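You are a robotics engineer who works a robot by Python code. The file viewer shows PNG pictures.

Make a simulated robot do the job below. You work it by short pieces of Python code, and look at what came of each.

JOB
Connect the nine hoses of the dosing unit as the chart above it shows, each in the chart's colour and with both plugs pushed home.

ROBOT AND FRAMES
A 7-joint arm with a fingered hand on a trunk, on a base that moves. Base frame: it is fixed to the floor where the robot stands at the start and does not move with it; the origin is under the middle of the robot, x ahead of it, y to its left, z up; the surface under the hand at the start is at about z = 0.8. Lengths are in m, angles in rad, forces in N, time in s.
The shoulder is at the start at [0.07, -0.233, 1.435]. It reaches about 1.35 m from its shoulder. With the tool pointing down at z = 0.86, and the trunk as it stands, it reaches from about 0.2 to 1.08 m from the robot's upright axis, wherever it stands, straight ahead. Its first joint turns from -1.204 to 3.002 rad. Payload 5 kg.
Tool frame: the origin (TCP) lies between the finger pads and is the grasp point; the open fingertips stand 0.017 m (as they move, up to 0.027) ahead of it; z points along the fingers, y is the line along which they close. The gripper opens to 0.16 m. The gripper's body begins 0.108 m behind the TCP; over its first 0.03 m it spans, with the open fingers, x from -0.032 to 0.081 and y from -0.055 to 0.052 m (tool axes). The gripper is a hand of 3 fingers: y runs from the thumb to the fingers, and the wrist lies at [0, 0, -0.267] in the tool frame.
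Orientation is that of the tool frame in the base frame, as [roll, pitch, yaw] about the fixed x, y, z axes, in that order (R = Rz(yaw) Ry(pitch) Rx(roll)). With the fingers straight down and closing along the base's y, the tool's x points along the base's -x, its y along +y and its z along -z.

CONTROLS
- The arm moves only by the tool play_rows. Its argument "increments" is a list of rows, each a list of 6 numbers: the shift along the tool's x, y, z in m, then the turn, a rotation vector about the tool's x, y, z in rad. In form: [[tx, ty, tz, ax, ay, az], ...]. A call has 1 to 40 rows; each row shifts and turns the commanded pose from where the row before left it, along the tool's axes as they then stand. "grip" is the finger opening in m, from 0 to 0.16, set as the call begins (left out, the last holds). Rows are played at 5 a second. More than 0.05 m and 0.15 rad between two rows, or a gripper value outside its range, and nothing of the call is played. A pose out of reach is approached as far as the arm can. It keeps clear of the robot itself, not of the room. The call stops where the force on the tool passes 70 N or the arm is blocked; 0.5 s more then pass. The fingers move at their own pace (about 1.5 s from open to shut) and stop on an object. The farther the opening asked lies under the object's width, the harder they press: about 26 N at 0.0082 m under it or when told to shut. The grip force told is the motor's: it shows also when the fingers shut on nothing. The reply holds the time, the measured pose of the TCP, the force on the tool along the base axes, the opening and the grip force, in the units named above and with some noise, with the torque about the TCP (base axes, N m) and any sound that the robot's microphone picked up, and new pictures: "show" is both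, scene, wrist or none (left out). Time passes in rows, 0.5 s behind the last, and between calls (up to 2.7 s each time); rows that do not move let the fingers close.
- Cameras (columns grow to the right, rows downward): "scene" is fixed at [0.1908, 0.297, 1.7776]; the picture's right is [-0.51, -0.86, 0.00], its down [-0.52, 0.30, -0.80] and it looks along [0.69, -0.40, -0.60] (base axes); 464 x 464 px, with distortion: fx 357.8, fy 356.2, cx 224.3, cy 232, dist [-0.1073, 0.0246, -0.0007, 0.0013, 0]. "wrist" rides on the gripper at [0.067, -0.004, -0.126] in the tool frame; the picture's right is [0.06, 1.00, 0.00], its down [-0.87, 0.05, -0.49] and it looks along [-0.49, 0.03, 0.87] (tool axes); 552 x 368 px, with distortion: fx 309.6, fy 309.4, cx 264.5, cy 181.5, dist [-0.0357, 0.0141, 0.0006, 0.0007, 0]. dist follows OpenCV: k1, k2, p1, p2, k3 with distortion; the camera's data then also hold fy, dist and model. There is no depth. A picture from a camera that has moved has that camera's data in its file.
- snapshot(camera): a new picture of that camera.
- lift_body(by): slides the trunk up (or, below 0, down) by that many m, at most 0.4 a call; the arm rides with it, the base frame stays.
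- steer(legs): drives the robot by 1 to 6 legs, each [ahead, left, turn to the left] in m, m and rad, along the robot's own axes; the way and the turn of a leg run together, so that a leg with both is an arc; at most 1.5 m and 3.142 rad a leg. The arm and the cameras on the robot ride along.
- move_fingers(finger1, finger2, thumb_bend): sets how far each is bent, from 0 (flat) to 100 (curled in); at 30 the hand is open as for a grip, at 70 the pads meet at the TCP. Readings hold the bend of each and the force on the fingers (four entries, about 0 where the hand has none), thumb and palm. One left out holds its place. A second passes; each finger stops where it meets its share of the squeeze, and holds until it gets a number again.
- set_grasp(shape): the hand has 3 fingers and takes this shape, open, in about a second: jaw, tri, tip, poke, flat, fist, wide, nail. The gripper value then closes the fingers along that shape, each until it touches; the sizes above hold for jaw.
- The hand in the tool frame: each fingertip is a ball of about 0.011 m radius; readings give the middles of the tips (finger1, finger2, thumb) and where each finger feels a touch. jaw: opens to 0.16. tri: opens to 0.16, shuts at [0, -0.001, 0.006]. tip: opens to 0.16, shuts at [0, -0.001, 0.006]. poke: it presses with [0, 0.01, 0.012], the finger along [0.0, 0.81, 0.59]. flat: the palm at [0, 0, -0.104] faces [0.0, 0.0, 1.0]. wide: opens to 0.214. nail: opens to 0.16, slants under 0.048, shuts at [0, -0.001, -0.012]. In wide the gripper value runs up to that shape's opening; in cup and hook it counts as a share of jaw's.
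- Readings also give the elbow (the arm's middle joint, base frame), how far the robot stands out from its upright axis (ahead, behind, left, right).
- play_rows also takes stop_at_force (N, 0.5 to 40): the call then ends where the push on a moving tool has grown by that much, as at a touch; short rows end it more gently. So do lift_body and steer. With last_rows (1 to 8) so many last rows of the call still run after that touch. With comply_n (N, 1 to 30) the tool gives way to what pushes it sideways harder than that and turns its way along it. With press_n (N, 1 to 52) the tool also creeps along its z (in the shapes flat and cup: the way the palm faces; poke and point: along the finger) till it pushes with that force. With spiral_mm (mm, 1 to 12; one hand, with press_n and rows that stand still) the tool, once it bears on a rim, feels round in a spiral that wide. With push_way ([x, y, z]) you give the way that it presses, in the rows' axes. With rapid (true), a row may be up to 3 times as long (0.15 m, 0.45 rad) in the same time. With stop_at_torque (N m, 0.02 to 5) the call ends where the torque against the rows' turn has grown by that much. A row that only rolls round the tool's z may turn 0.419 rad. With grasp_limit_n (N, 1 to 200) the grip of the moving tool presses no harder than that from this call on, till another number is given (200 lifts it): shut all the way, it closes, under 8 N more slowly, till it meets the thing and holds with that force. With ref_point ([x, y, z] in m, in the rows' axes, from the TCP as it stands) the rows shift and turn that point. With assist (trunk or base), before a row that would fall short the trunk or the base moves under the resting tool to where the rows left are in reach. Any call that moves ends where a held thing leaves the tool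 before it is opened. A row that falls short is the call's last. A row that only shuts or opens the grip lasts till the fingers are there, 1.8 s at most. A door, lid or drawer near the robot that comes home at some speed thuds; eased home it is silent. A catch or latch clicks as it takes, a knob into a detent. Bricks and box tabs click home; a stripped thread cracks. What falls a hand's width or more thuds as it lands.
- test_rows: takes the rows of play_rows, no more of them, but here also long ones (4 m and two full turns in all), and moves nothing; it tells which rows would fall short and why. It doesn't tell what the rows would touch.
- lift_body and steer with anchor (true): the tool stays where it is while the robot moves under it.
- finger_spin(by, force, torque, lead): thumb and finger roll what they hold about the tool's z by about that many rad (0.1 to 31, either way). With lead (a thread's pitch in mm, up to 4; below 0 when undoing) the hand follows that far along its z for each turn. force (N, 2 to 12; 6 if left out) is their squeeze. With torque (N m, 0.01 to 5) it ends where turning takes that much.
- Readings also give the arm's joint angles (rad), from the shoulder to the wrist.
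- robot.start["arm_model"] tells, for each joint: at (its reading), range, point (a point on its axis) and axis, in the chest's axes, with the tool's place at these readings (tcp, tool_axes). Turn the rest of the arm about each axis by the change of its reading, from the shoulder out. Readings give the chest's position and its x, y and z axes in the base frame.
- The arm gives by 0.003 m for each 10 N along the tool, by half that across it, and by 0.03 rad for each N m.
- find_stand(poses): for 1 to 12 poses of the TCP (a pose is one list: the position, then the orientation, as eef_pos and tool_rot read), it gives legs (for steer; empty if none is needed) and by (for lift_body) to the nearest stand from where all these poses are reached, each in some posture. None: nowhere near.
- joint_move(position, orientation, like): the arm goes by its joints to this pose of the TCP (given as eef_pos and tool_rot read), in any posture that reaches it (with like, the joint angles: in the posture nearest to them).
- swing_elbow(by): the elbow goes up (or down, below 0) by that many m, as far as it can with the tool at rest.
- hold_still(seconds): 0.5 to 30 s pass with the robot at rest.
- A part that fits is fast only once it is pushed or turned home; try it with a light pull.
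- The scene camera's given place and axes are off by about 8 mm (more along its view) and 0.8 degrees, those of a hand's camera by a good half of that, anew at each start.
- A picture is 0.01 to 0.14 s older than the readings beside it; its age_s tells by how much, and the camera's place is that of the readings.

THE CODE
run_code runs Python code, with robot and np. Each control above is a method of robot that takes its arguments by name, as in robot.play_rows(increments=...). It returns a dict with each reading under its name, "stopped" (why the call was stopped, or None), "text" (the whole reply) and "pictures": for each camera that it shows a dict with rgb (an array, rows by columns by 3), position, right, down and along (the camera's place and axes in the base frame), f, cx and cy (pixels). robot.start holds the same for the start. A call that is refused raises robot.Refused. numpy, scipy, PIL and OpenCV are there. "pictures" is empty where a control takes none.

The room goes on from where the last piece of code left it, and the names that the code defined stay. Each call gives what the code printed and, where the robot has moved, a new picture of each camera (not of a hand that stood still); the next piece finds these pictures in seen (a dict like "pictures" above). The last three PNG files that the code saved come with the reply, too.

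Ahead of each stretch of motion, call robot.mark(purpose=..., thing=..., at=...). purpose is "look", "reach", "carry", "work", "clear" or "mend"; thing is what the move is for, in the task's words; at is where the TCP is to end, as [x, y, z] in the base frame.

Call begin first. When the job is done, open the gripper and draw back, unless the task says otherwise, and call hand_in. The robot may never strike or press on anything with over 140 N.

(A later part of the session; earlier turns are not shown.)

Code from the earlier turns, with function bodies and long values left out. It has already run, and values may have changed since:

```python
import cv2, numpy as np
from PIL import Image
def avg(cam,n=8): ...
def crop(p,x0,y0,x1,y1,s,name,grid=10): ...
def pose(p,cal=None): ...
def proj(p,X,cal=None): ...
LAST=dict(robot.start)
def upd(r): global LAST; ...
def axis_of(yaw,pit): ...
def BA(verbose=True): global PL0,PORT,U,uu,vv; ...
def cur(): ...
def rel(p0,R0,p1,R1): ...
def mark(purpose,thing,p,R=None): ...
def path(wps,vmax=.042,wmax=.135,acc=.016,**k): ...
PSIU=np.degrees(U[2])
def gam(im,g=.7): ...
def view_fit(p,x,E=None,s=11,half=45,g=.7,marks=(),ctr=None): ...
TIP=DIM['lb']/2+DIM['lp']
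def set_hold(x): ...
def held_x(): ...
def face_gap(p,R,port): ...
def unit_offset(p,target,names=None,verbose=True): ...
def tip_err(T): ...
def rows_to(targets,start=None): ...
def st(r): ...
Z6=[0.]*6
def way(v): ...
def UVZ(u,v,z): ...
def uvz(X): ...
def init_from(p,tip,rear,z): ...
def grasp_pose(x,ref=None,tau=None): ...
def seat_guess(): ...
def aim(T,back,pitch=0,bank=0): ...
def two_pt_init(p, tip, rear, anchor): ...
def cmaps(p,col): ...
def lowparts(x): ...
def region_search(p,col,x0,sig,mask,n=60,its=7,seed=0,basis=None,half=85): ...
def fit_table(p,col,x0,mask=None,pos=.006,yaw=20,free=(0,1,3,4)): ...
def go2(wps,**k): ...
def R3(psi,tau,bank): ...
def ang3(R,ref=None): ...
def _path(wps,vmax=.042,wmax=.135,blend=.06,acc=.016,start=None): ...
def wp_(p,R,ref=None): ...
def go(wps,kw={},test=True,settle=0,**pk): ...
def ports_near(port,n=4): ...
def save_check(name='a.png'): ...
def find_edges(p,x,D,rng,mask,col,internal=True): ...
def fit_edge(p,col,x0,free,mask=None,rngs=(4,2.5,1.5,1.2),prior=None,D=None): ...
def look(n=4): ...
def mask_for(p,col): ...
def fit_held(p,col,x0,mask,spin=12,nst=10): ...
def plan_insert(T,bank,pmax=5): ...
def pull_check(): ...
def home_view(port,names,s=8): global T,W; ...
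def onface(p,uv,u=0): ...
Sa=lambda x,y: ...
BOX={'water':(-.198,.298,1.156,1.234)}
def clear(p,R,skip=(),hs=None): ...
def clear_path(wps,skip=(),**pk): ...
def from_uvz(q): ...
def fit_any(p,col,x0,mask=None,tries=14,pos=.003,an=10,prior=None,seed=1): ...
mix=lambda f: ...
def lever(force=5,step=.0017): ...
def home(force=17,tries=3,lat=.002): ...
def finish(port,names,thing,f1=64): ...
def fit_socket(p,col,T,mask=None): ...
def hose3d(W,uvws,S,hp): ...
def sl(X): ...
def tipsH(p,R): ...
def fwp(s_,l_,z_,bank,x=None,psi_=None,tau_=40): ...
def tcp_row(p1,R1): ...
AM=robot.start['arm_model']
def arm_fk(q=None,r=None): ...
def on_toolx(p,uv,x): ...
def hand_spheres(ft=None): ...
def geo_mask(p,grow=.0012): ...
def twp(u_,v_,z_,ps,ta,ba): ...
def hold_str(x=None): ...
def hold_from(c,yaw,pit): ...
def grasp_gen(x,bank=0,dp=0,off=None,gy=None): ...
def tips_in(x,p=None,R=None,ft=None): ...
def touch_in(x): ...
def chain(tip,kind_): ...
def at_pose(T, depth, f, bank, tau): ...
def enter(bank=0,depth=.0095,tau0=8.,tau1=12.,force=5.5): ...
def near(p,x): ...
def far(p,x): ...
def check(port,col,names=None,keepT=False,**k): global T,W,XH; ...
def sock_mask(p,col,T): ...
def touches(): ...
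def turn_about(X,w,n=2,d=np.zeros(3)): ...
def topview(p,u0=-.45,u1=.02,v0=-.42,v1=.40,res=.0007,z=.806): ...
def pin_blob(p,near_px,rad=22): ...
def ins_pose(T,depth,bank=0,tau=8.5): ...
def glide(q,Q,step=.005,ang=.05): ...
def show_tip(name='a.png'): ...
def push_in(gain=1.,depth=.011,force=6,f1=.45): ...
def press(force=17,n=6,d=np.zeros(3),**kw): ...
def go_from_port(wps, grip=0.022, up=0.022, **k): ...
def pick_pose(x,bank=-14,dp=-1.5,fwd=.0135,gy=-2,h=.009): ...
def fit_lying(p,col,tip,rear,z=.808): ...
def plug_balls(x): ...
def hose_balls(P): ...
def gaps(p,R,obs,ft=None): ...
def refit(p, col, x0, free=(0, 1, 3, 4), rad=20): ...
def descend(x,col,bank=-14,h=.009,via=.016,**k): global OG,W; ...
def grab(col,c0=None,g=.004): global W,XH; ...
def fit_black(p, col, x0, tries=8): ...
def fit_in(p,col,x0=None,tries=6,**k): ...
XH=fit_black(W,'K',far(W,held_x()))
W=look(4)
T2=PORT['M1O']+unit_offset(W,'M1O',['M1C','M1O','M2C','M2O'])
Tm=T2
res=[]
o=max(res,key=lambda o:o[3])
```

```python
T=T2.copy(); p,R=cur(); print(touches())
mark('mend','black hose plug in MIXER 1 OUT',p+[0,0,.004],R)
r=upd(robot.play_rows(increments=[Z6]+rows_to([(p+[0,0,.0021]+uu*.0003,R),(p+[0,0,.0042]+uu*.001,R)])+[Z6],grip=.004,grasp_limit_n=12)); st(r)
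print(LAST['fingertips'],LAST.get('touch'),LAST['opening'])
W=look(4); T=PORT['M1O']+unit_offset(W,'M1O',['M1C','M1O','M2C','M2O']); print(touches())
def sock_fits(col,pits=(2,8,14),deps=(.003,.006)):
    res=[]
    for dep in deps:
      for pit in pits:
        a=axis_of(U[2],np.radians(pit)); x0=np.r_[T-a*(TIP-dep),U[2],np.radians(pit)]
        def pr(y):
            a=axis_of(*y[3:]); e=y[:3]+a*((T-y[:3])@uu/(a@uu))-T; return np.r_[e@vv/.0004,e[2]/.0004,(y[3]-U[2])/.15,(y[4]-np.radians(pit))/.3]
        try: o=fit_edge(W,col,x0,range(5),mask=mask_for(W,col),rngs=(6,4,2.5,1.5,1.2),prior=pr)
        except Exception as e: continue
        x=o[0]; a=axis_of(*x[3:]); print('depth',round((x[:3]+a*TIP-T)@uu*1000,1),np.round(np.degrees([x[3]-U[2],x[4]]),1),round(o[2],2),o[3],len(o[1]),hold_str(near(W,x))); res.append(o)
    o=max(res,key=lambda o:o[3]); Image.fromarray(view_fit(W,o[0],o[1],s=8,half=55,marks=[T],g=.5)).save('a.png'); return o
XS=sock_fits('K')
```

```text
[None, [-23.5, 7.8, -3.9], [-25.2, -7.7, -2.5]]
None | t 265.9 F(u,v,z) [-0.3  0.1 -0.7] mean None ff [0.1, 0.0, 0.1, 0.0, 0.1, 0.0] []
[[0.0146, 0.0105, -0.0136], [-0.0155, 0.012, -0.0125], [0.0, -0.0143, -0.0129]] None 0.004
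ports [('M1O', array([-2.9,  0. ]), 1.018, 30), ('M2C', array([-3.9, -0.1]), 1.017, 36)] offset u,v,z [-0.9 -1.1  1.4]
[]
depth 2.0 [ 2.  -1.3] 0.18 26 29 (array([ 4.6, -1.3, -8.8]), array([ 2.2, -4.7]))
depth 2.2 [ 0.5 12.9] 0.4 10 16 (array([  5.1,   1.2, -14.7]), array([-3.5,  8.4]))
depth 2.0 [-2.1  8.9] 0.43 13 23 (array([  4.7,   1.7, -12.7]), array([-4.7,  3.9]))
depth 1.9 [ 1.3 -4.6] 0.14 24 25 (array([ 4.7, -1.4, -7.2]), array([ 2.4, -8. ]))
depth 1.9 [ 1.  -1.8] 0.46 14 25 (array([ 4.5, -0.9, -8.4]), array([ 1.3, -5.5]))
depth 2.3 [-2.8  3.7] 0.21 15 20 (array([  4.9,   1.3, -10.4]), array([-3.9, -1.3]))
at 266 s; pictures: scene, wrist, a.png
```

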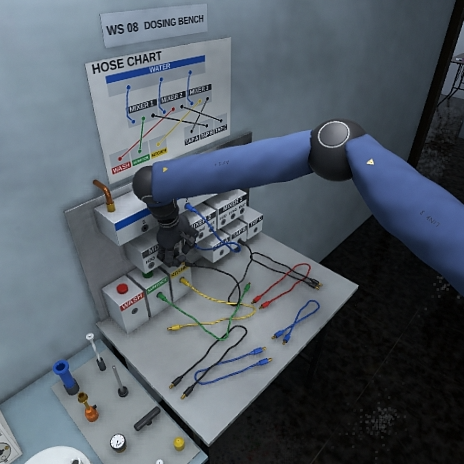

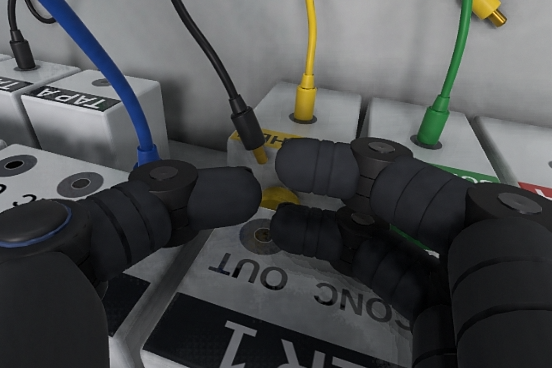

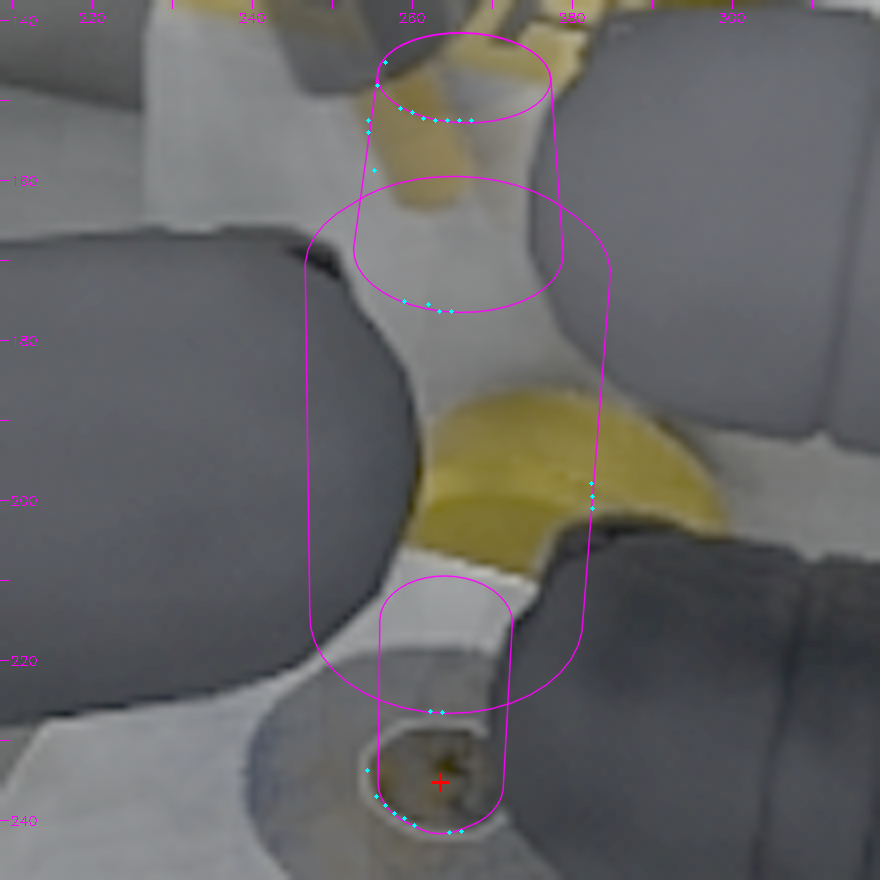

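```python
print(LAST['text'])
W=look(4); S=avg('scene',6)
Image.fromarray(gam(W['rgb'],.6)).resize((1104,736),Image.BICUBIC).save('a.png'); Image.fromarray(gam(crop(S,130,215,290,345,7,None),.7)).save('b.png'); print(BOX)
```

```text
time: 265.9
eef_pos: [1.0022, -0.026, 1.0265]
tool_rot: [-2.842, 0.117, -2.828]
wrist_force: [-0.3, 0.0, -0.7]
moment: [0.01, -0.03, 0.02]
opening: 0.004
finger_force: 0.1
shape: nail
bend: [74.0, 74.0, 60.0]
finger forces: [0.1, 0.0, 0.1, 0.0, 0.1, 0.0]
fingertips: [[0.0146, 0.0105, -0.0136], [-0.0155, 0.012, -0.0125], [0.0, -0.0143, -0.0129]]
joint angles: [1.848, 0.007, -2.206, 1.065, -1.258, 0.239, 0.744]
elbow: [0.6173, -0.2056, 1.5025]
joints allow a turn about the tool's z of: [2.269, -3.84]
trunk travel left (down, up): [-0.758, 0.182]
robot x, y, heading: [-0.0028, -0.0001, -0.001]
stands out: [1.029, 0.28, 0.28, 0.319]
chest position: [0.0087, -0.0021, 1.3682]
chest axes: [[1.0, 0.0, -0.0059], [0.0, 1.0, 0.0016], [0.0059, -0.0016, 1.0]]
stops so far: 1
{'water': (-0.198, 0.298, 1.156, 1.234), 'M1': (0.084, 0.236, 1.008, 1.093), 'M2': (-0.076, 0.076, 1.008, 1.093), 'M3': (-0.236, -0.084, 1.008, 1.093), 'WASH': (0.255, 0.345, 0.8, 0.944), 'SURF': (0.15500000000000003, 0.245, 0.8, 0.944), 'KIT': (0.05500000000000001, 0.14500000000000002, 0.8, 0.944), 'TA': (-0.14600000000000002, -0.054000000000000006, 0.861, 0.945), 'TB': (-0.246, -0.15400000000000003, 0.861, 0.945), 'TC': (-0.346, -0.254, 0.861, 0.945)}
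at 266 s; pictures: a.png, b.png
```

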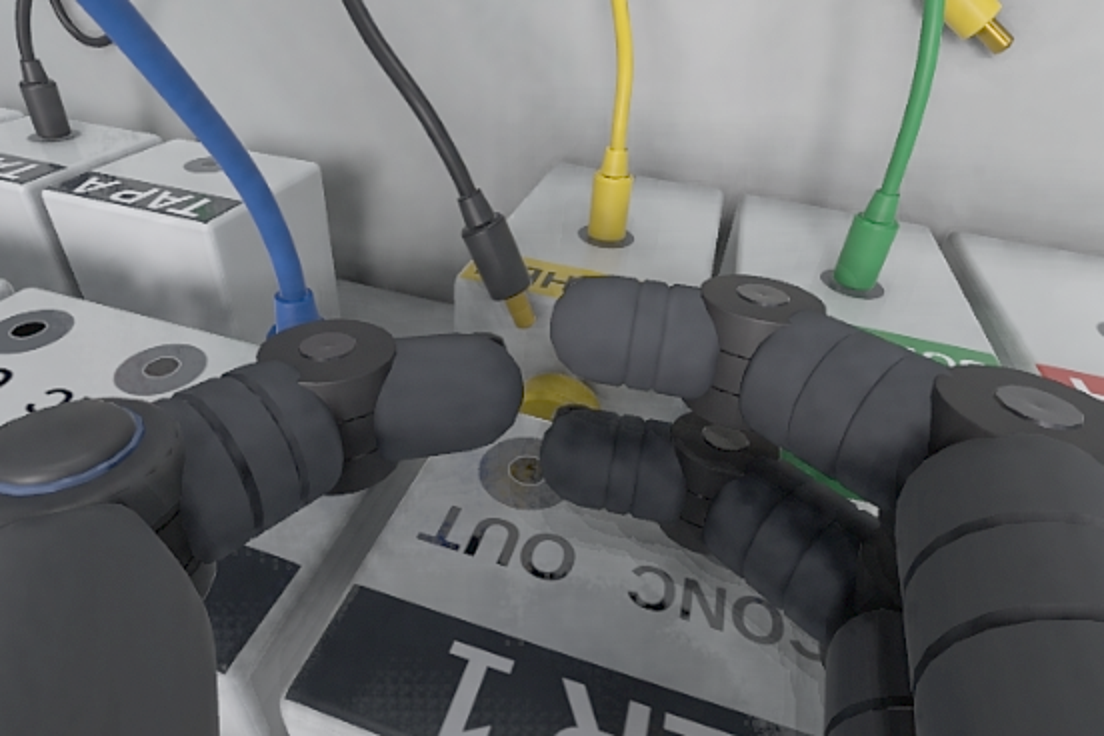

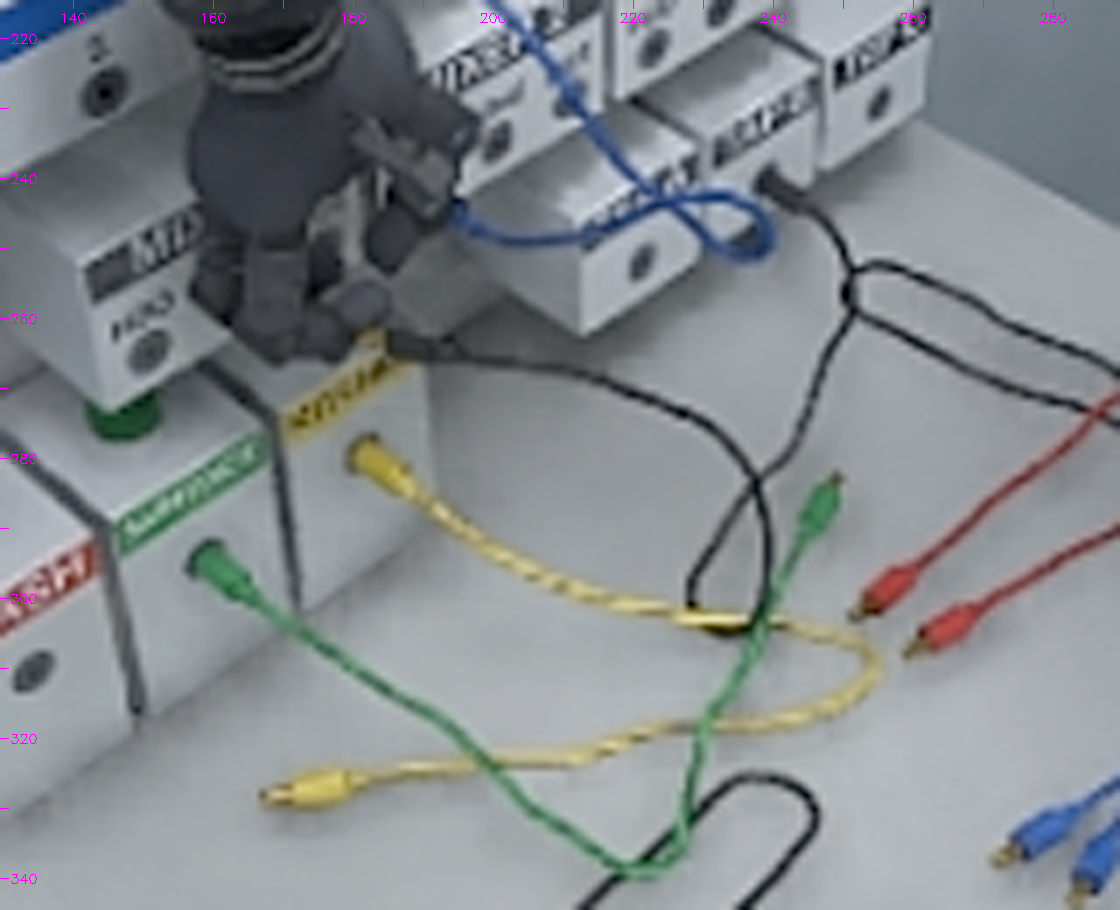

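```python
W=look(6); Image.fromarray(gam(crop(W,205,70,295,180,9,None),.55)).save('a.png')
```

```text
at 266 s; pictures: a.png
```

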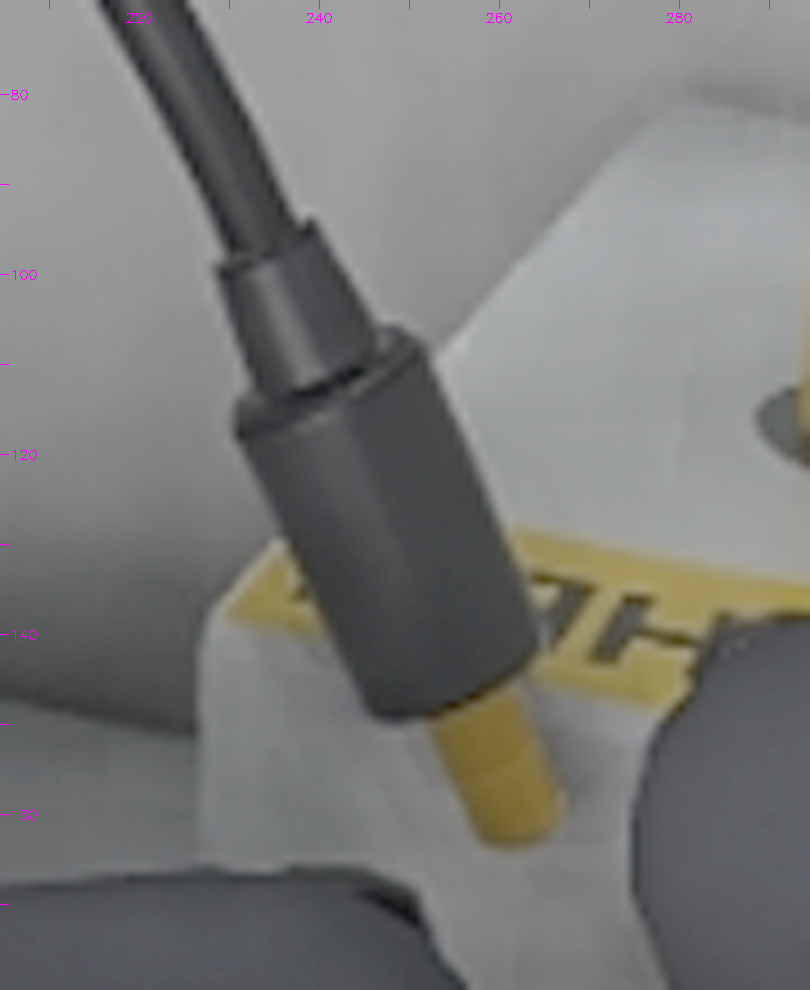

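```python
x0=init_from(W,(262,160),(234,96),.953); print(uvz(x0[:3]),np.degrees(x0[3])-PSIU)
m=np.ones(W['rgb'].shape[:2],bool); m[165:]=False
o=fit_any(W,'K',x0,mask=m,tries=20,pos=.002,an=8); XL=o[0]; a=axis_of(*XL[3:]); print('rel',np.degrees(XL[3])-PSIU,'tip',uvz(XL[:3]+a*TIP),'front',uvz(XL[:3]+a*.013),'near',uvz(near(W,XL)[:3]))
Image.fromarray(view_fit(W,o[0],o[1],s=8,half=55,g=.55)).save('a.png')
print(proj(S,np.array([XL[:3]+a*TIP,XL[:3],XL[:3]-a*.0235])))
Image.fromarray(view_fit(S,o[0],None,s=12,half=30,g=.55)).save('b.png')
```

```text
[-0.0254  0.0684  0.953 ] 26.569978801068658
plug uvz [-0.0131  0.0707  0.9469] yaw,pitch [40.8 -3.3] fit 0.11 82 83 in hand (array([  14.4,  -12.8, -100.8]), array([24.8,  0.3]))
rel 25.115584476596865 tip [0.013  0.083  0.9452] front [-0.0013  0.0763  0.9462] near [-0.0151  0.072   0.9506]
[[181.17099604 262.3120187 ]
 [188.8085261  263.81511003]
 [195.11611743 265.05324806]]
at 266 s; pictures: a.png, b.png
```

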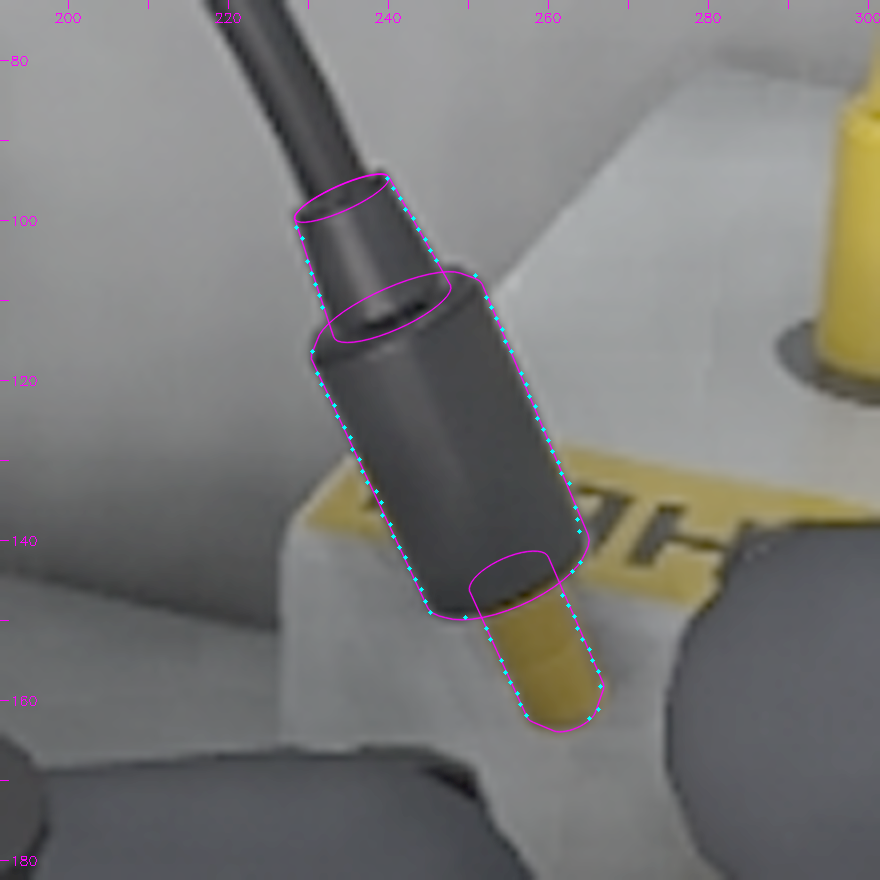

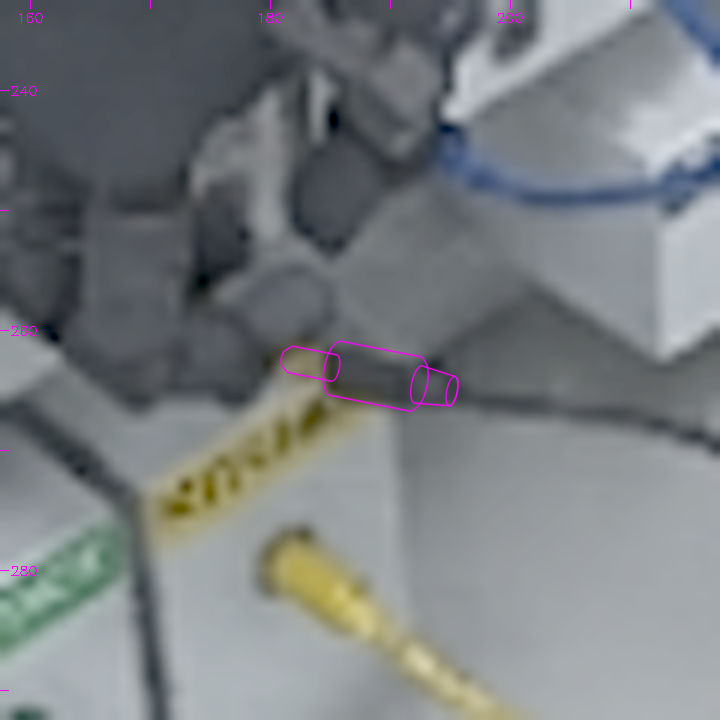

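```python
WL=W; XLf=XL.copy(); XL=near(W,XLf); XL[:3]=(XL[:3]*2+XLf[:3])/3
FTO=[[.015,.0215,-.012],[-.015,.0215,-.012],[0,-.022,-.0125]]; HSO=hand_spheres(FTO)
def pick3(x,bank,dp=-1.5,fwd=.0125,gy=-2,h=.0095): return grasp_gen(x,bank,dp,[fwd,-.0005,-h],gy)
def test_pose(q,Q):
    r=robot.test_rows(increments=[[float(v) for v in rel(*cur(),q,Q)]]); return r['text'].split('\n')[0][:200]
for b in(-45,-55,-62,-70,-80):
    G,Rg=pick3(XL,b); print(b,uvz(G),np.round(ang3(Rg,0),1),clear(G,Rg,hs=HSO),clear(G-Rg[:,2]*.035,Rg,hs=HSO)['plugs'],test_pose(G,Rg))
print(AM['range'])
```

```text
-45 [-0.0284  0.0729  0.9564] [ 46.9  -5.1 -44.7] {'table': (117, 'f2'), 'unit': (0, 'th-M2'), 'plugs': (-14, 'th-M2H'), 'blue': (5, 'th'), 'yel': (33, 'f2'), 'grn': (64, 'f2')} (2, 'th-M2H') every row is in reach
-55 [-0.0289  0.0737  0.9551] [ 49.   -7.1 -54.6] {'table': (110, 'f2'), 'unit': (4, 'th-M2'), 'plugs': (-3, 'th-M2H'), 'blue': (9, 'th'), 'yel': (25, 'f2'), 'grn': (55, 'f2')} (14, 'th-M2H') every row is in reach
-62 [-0.0292  0.0742  0.9541] [ 51.2  -9.2 -61.5] {'table': (105, 'f2'), 'unit': (7, 'th-M2'), 'plugs': (3, 'th-M2H'), 'blue': (13, 'th'), 'yel': (19, 'f2'), 'grn': (51, 'f2')} (22, 'th-M2H') every row is in reach
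-70 [-0.0294  0.0746  0.9529] [ 55.4 -13.3 -69.3] {'table': (95, 'f2'), 'unit': (10, 'f2-KIT'), 'plugs': (8, 'f2-KIT'), 'blue': (19, 'th'), 'yel': (13, 'f2'), 'grn': (46, 'f2')} (32, 'th-M2H') every row is in reach
-80 [-0.0297  0.0749  0.9512] [ 68.7 -26.4 -78.7] {'table': (83, 'f2'), 'unit': (9, 'f2-KIT'), 'plugs': (1, 'f2-KIT'), 'blue': (25, 'th'), 'yel': (6, 'f2'), 'grn': (36, 'f2')} (21, 'f2-KIT') would fall short: row 1 (row 1: joint 3, 5 at its end (1 is at the shoulder); short by 0.018 m and 0.244 rad; another posture of the arm reaches the last pose; with assist the robot looks for a place 
[[-1.15192, 2.96706], [-0.40143, 2.56563], [-2.56563, 2.56563], [0.03491, 2.51327], [-1.46608, 1.46608], [-2.00713, 2.00713], [-3.00197, 3.00197]]
at 266 s; pictures: scene, wrist
```

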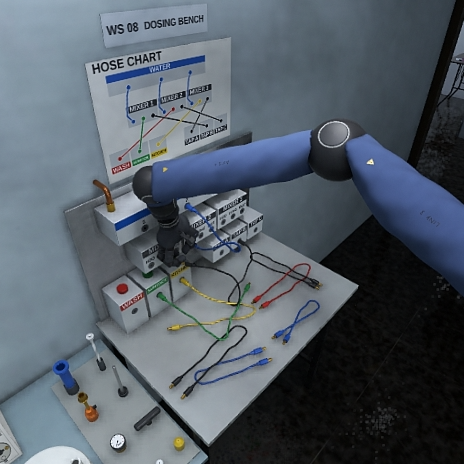

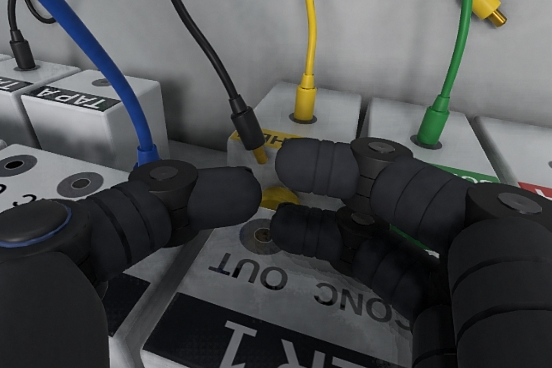

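```python
HS=HSO
G,Rg=pick3(XL,-67); pre=G-Rg[:,2]*.028; a=ang3(Rg,20)
wps=[(UVZ(-.062,.135,1.015),30,2,-38),(pre,)+a]
print(clear_path(wps,vmax=.035)); rows,poses=path(wps,vmax=.035)
print(min(gaps(p_,R_,{'plug':plug_balls(XL)},FTO)['plug'] for p_,R_ in poses))
print(robot.test_rows(increments=rows+rows_to([(G,Rg)],start=poses[-1]))['text'])
ok=all(v[0]>=5 for v in clear_path(wps,vmax=.035)[1].values())
if ok:
    mark('mend','black hose plug (on the Kitchen canister)',G,Rg)
    r=go2(wps,kw=dict(grip=.02,grasp_limit_n=12),vmax=.035,settle=1)
    W=look(4); print(proj(W,XL[:3]))
    o=fit_any(W,'K',far(W,XL),tries=14,pos=.002,an=5); Image.fromarray(view_fit(W,o[0],o[1],s=7,half=65,g=.5)).save('a.png'); print(uvz(near(W,o[0])[:3]),LAST['joint angles'])
```

```text
(10, {'table': (110, 'f2', 9), 'unit': (12, 'f2-M1', 0), 'plugs': (21, 'th-M2H', 0), 'blue': (23, 'th', 0), 'yel': (35, 'f1', 9), 'grn': (39, 'f2', 9)})
(np.float64(23.8), 'th')
every row is in reach
fingertips at the last pose, as now bent (base frame): [[1.002, -0.064, 0.943], [1.024, -0.044, 0.941], [1.021, -0.06, 0.966]]
11 rows; err mm [ 0.8  0.8 -1.1] ang [ 53.2 -11.2 -66.3] | None t 268.7 F [0.4, -0.3, 0.1] ff [0.0, 0.0, 0.0, 0.0, 0.0, 0.0] 
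[[262.86532704 175.51038544]]
plug uvz [-0.0104  0.0709  0.9477] yaw,pitch [43.1 -0.5] fit 0.25 75 88 in hand (array([ 16.5,  -1.6, -39.5]), array([-3.6,  4.7]))
[-0.0129  0.0725  0.949 ] [1.686, -0.298, -2.559, 1.058, -1.466, -0.326, 0.668]
at 269 s; pictures: scene, wrist, a.png
```

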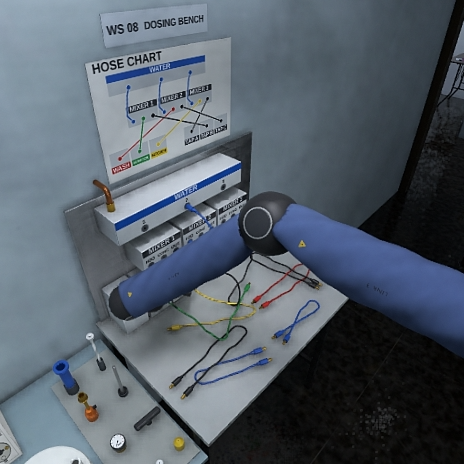

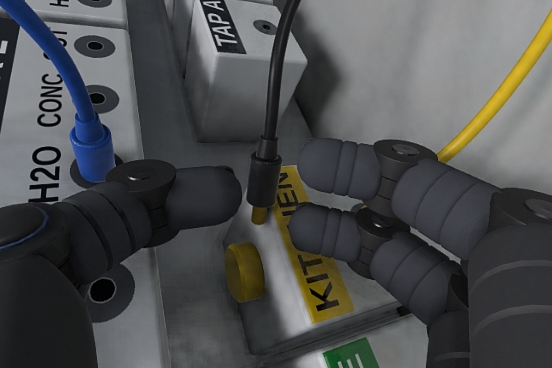

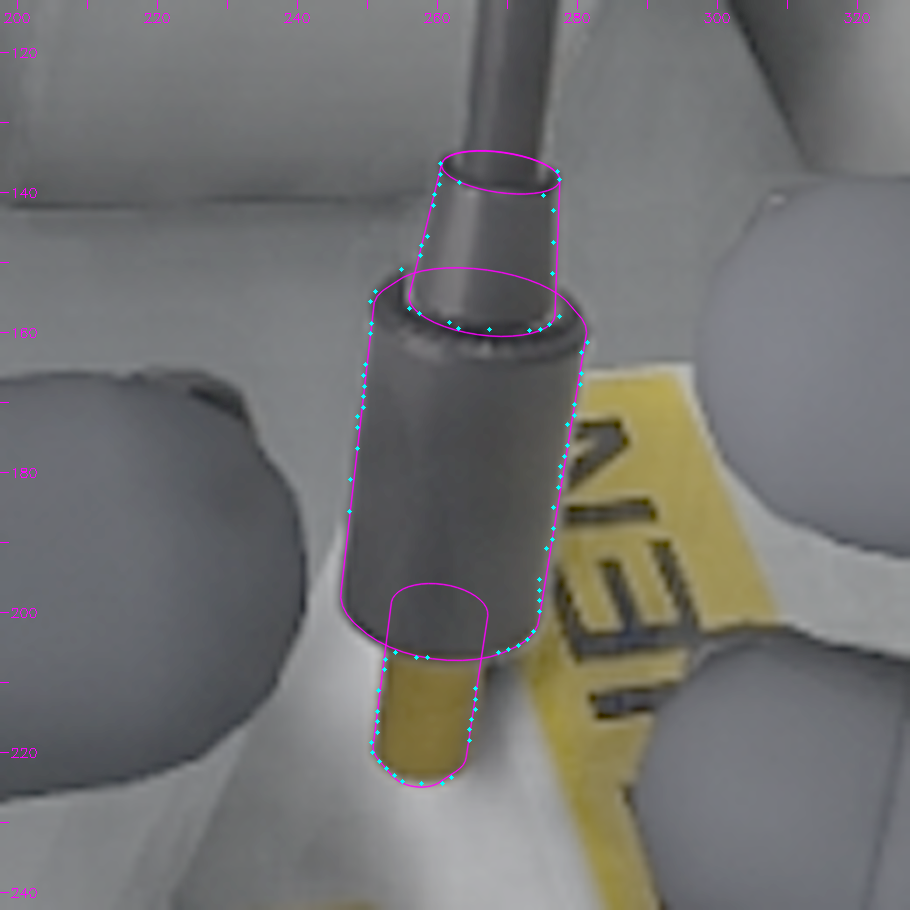

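```python
def tri(views):
    A_=np.zeros((3,3)); b_=np.zeros(3)
    for p_,X_ in views:
        t=pose(p_)[1]; d=(X_-t)/np.linalg.norm(X_-t); M=np.eye(3)-np.outer(d,d); A_+=M; b_+=M@t
    return np.linalg.solve(A_,b_)
X3=tri([(WL,XLf[:3]),(W,o[0][:3])]); print(uvz(X3))
XL=np.r_[(X3+near(W,o[0])[:3])/2,np.radians(41.5),np.radians(-.8)]
G,Rg=pick3(XL,-66,dp=.5,fwd=.013,h=.0092); print(clear(G,Rg),np.round(ang3(Rg,20),1))
tg=glide(G,Rg,step=.007); rows=rows_to(tg)+[Z6]; t=robot.test_rows(increments=rows)['text']; print(t)
if t.startswith('every'):
    r=upd(robot.play_rows(increments=rows)); st(r); print((cur()[0]-G)*1000)
    W=look(4); o=fit_black(W,'K',far(W,XL)); xo=near(W,o[0]); print(hold_str(xo),uvz(xo[:3])); Image.fromarray(view_fit(W,o[0],o[1],s=7,half=65,g=.5)).save('a.png')
```

```text
[-0.014   0.0722  0.9493]
{'table': (101, 'f2'), 'unit': (10, 'f2-KIT'), 'plugs': (7, 'th-M2H'), 'blue': (13, 'th'), 'yel': (16, 'f2'), 'grn': (49, 'f2')} [ 48.2  -2.9 -65.8]
every row is in reach
fingertips at the last pose, as now bent (base frame): [[1.0, -0.063, 0.934], [1.021, -0.042, 0.934], [1.023, -0.063, 0.974]]
None | t 270.4 F(u,v,z) [-0.3 -0.3  0.3] mean None ff [0.0, 0.0, 0.0, 0.0, 0.0, 0.0] []
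[-0.27862167 -0.42895531  2.36351917]
fit 0.19 98 108 in hand (array([ 15.1,   0.9, -11.4]), array([-1.2,  0.1]))
(array([13.3,  0.8, -9.2]), array([-1.2,  0.1])) [-0.0138  0.0729  0.95  ]
at 270 s; pictures: scene, wrist, a.png
```

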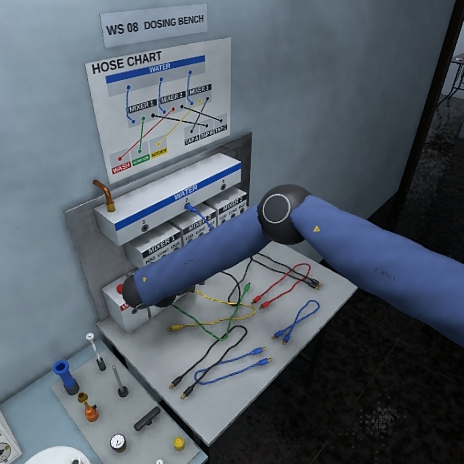

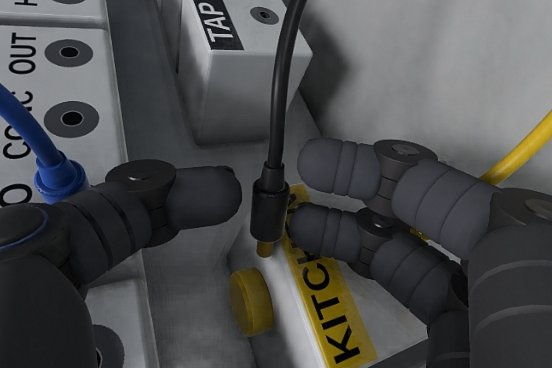

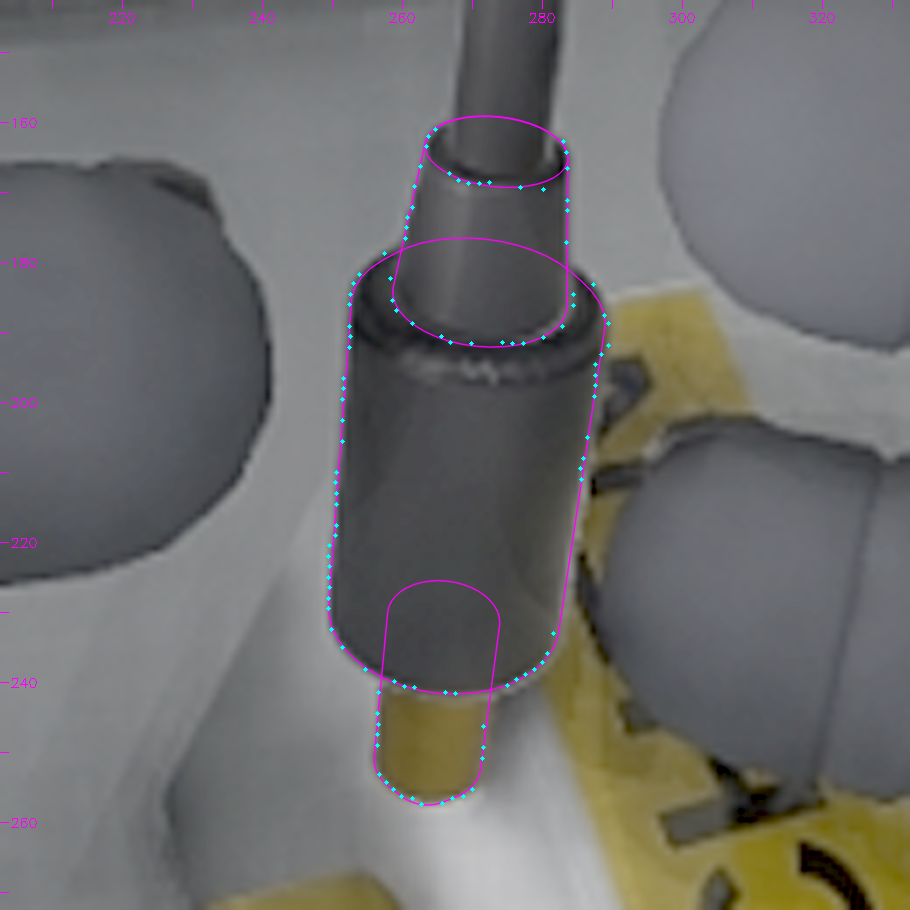

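```python
def grab(col,c0,lim=13,yaw=-1):
    global W,XH
    r=upd(robot.play_rows(increments=[Z6]*4,grip=0,grasp_limit_n=lim)); st(r); print(r['fingertips'],r['opening'],r['finger_force'],r.get('touch'))
    hold_from([c0[0],-.8,min(c0[2],-8)],yaw,0); W=look(3); XH=fit_black(W,col,far(W,held_x())); set_hold(near(W,XH[0])); print(hold_str())
    Image.fromarray(view_fit(W,XH[0],XH[1],s=7,half=65,g=.5)).save('a.png')
grab('K',hold_str(xo)[0])
```

```text
None | t 271.7 F(u,v,z) [-0.7 -0.7 -0.1] mean [-0.29, 0.14, 0.16] ff [4.3, 5.5, 0.0, 0.1, 10.0, 0.1] []
[[0.015, 0.0111, -0.0117], [-0.0153, 0.0138, -0.0115], [-0.0004, -0.0168, -0.013]] 0.0048 12.4 [[0.0086, 0.0032, -0.002], [-0.0112, 0.0057, -0.0021], [-0.0011, -0.009, -0.0007]]
fit 0.17 54 60 in hand (array([ 12.9,  -1.7, -13.6]), array([0.4, 0. ]))
(array([ 11.2,  -1.8, -11.3]), array([0.4, 0. ]))
at 272 s; pictures: scene, wrist, a.png
```

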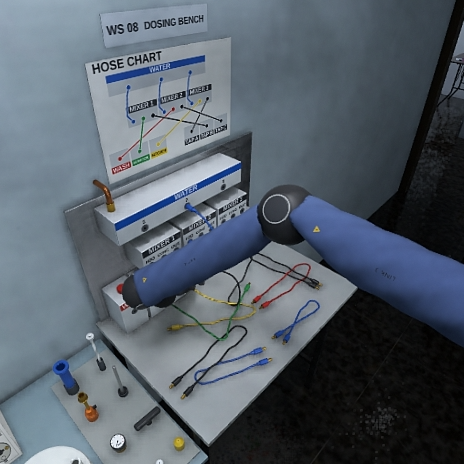

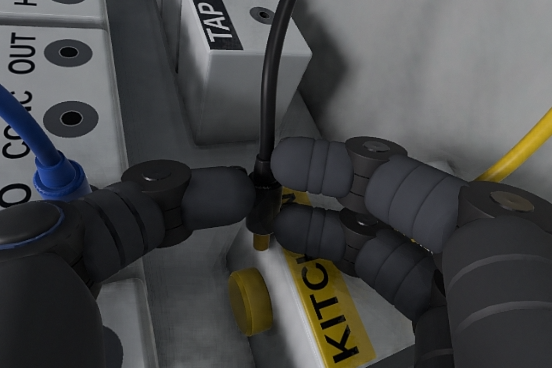

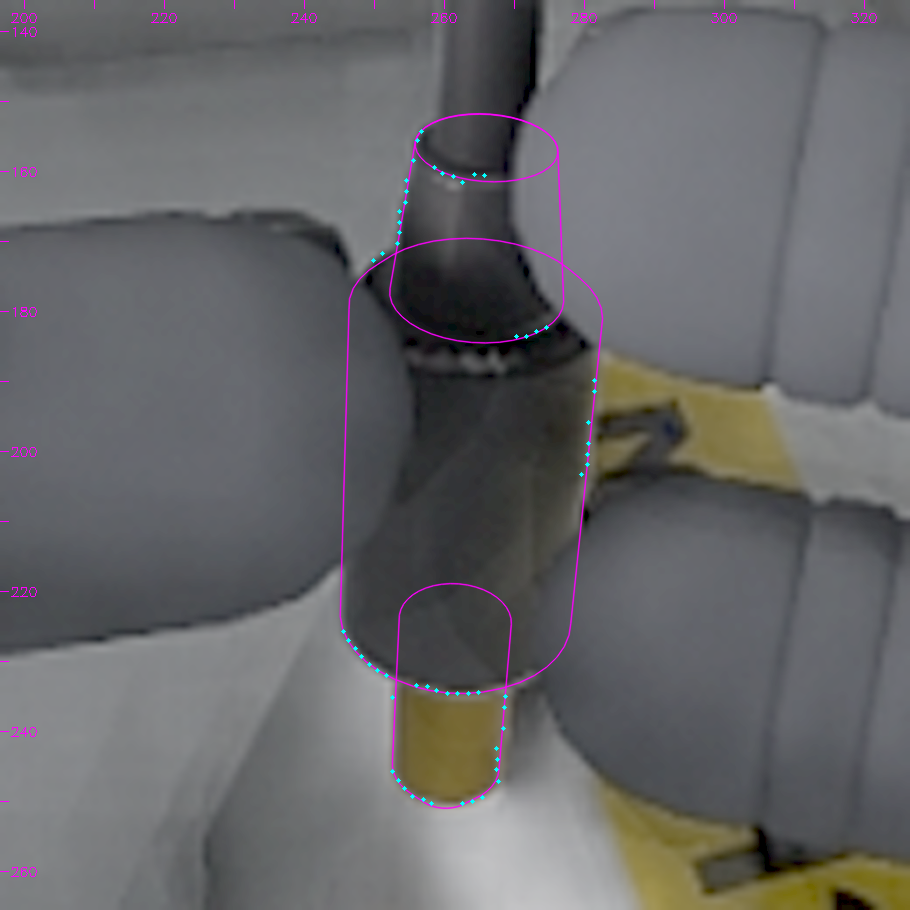

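```python
HS=hand_spheres(); T=PORT['M1O']+[0,0,.0008]-vv*.0004
q,Q=ins_pose(T,-.007,-17,3.3); p,R=cur(); a=ang3(Q,20); a0=ang3(R,20)
wps=[(p+[0,0,.008]-uu*.016+vv*.018,a0[0]-2,a0[1],a0[2]+2),(UVZ(-.068,.122,1.005),30,2,-38),(q-uu*.016,)+a,(q,)+a]
cp=clear_path(wps,vmax=.03); print(cp,clear(*ins_pose(T,.008,-17,3.3)),clear(*ins_pose(T,.0157,-17,6)))
if all(v[0]>=5 for v in cp[1].values()):
    mark('carry','black hose plug to MIXER 1 OUT',q,Q)
    r=go(wps,vmax=.03,settle=1); check('M1O','K'); save_check(); print(touch_in(held_x()))
```

```text
(10, {'table': (109, 'f2', 0), 'unit': (15, 'f2-KIT', 0), 'plugs': (14, 'th-M2H', 0), 'blue': (18, 'th', 0), 'yel': (30, 'f2', 0), 'grn': (48, 'f2', 0)}) {'table': (222, 'f1'), 'unit': (3, 'f2-M1'), 'plugs': (22, 'th-M2H'), 'blue': (26, 'th'), 'yel': (138, 'f2'), 'grn': (143, 'f2')} {'table': (219, 'f1'), 'unit': (-3, 'f2-M1'), 'plugs': (19, 'th-M2H'), 'blue': (26, 'th'), 'yel': (135, 'f1'), 'grn': (141, 'f2')}
11 rows; err mm [-16.2   0.3 -27.5] ang [ 27.9   2.1 -35.4] | stopped in row 8: the held thing left the tool; the commanded pose is now the measured one t 273.6 F [0.7, 0.1, 0.7] ff [0.1, 0.0, 0.1, 0.0, 0.0, 0.1] 
fit 0.25 12 14 in hand (array([ 13.2,  -1.3, -13.1]), array([2.7, 3.9]))
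ports [('M1O', array([-2.5,  2.1]), 1.013, 48), ('M2C', array([-2.1,  1.9]), 1.009, 48)] offset u,v,z [ 0.8 -0.3  1.3]
tip err (array([-23. ,  12.7, -25.7]), array([16.1,  0.9])) {'rear': [-25.1, 14.8, 6.6], 'front': [4.9, 13.2, 6.7], 'thumb': [-12.0, 3.5, 15.5]}
[]
at 274 s; pictures: scene, wrist, a.png
```

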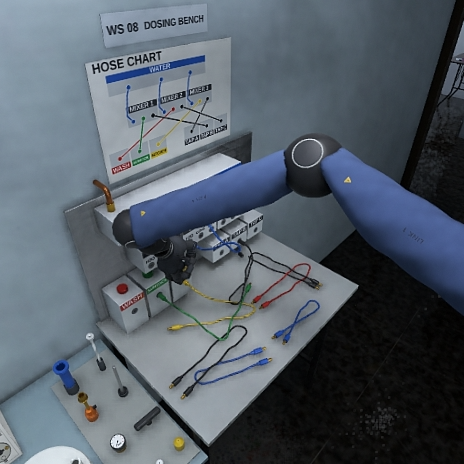

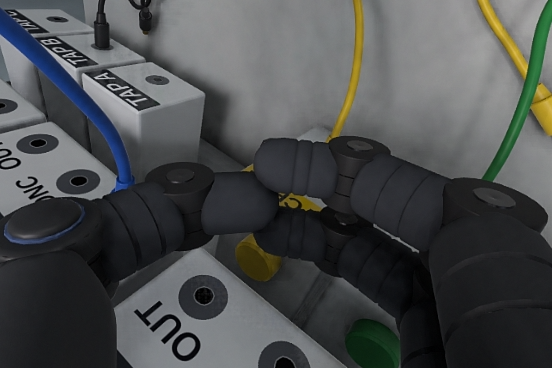

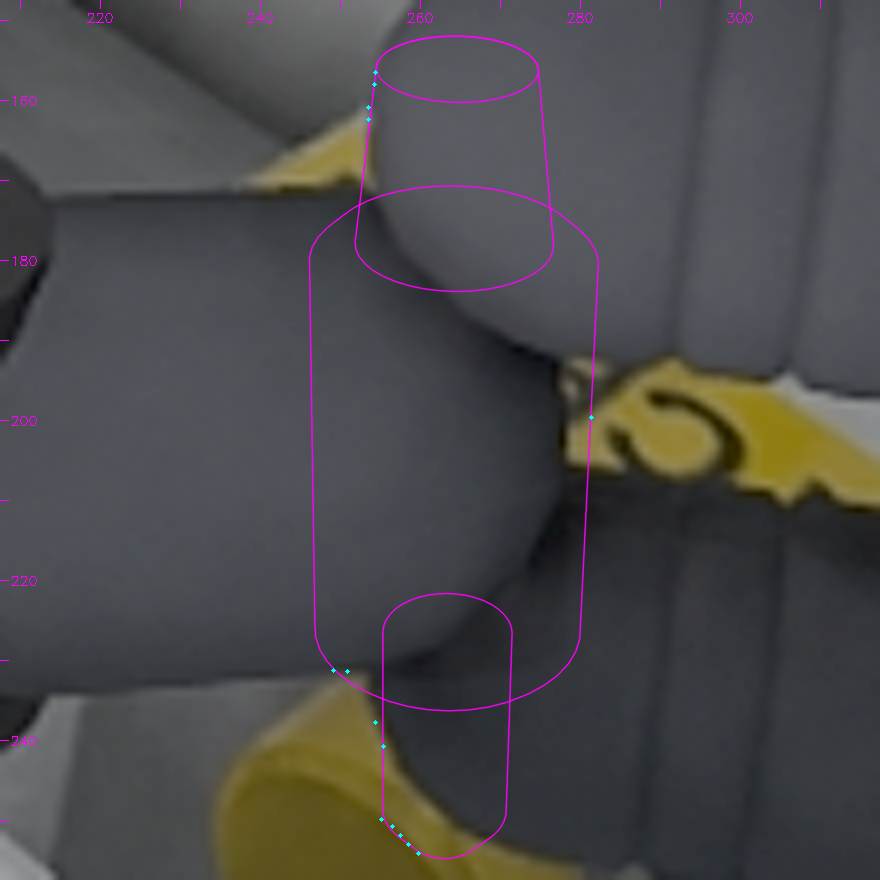

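```python
print(LAST['text'][:300]); W=look(4); S=avg('scene',8)
Image.fromarray(gam(topview(S),.8)).save('a.png'); Image.fromarray(gam(crop(S,195,215,325,335,8,None),.7)).save('b.png'); Image.fromarray(gam(crop(W,70,0,200,80,8,None),.55)).save('c.png')
```

```text
time: 273.6
eef_pos: [0.9747, -0.0298, 0.9998]
tool_rot: [-2.523, 0.03, -2.634]
wrist_force: [0.7, 0.1, 0.7]
moment: [-0.01, -0.02, 0.0]
opening: 0.0001
finger_force: 13.3
shape: nail
bend: [77.0, 76.0, 87.0]
finger forces: [0.1, 0.0, 0.1, 0.0, 0.0, 0.1]
fingertips: [[0.0148, 0.0056, -0.0147], [-0.0
at 277 s; pictures: a.png, b.png, c.png
```

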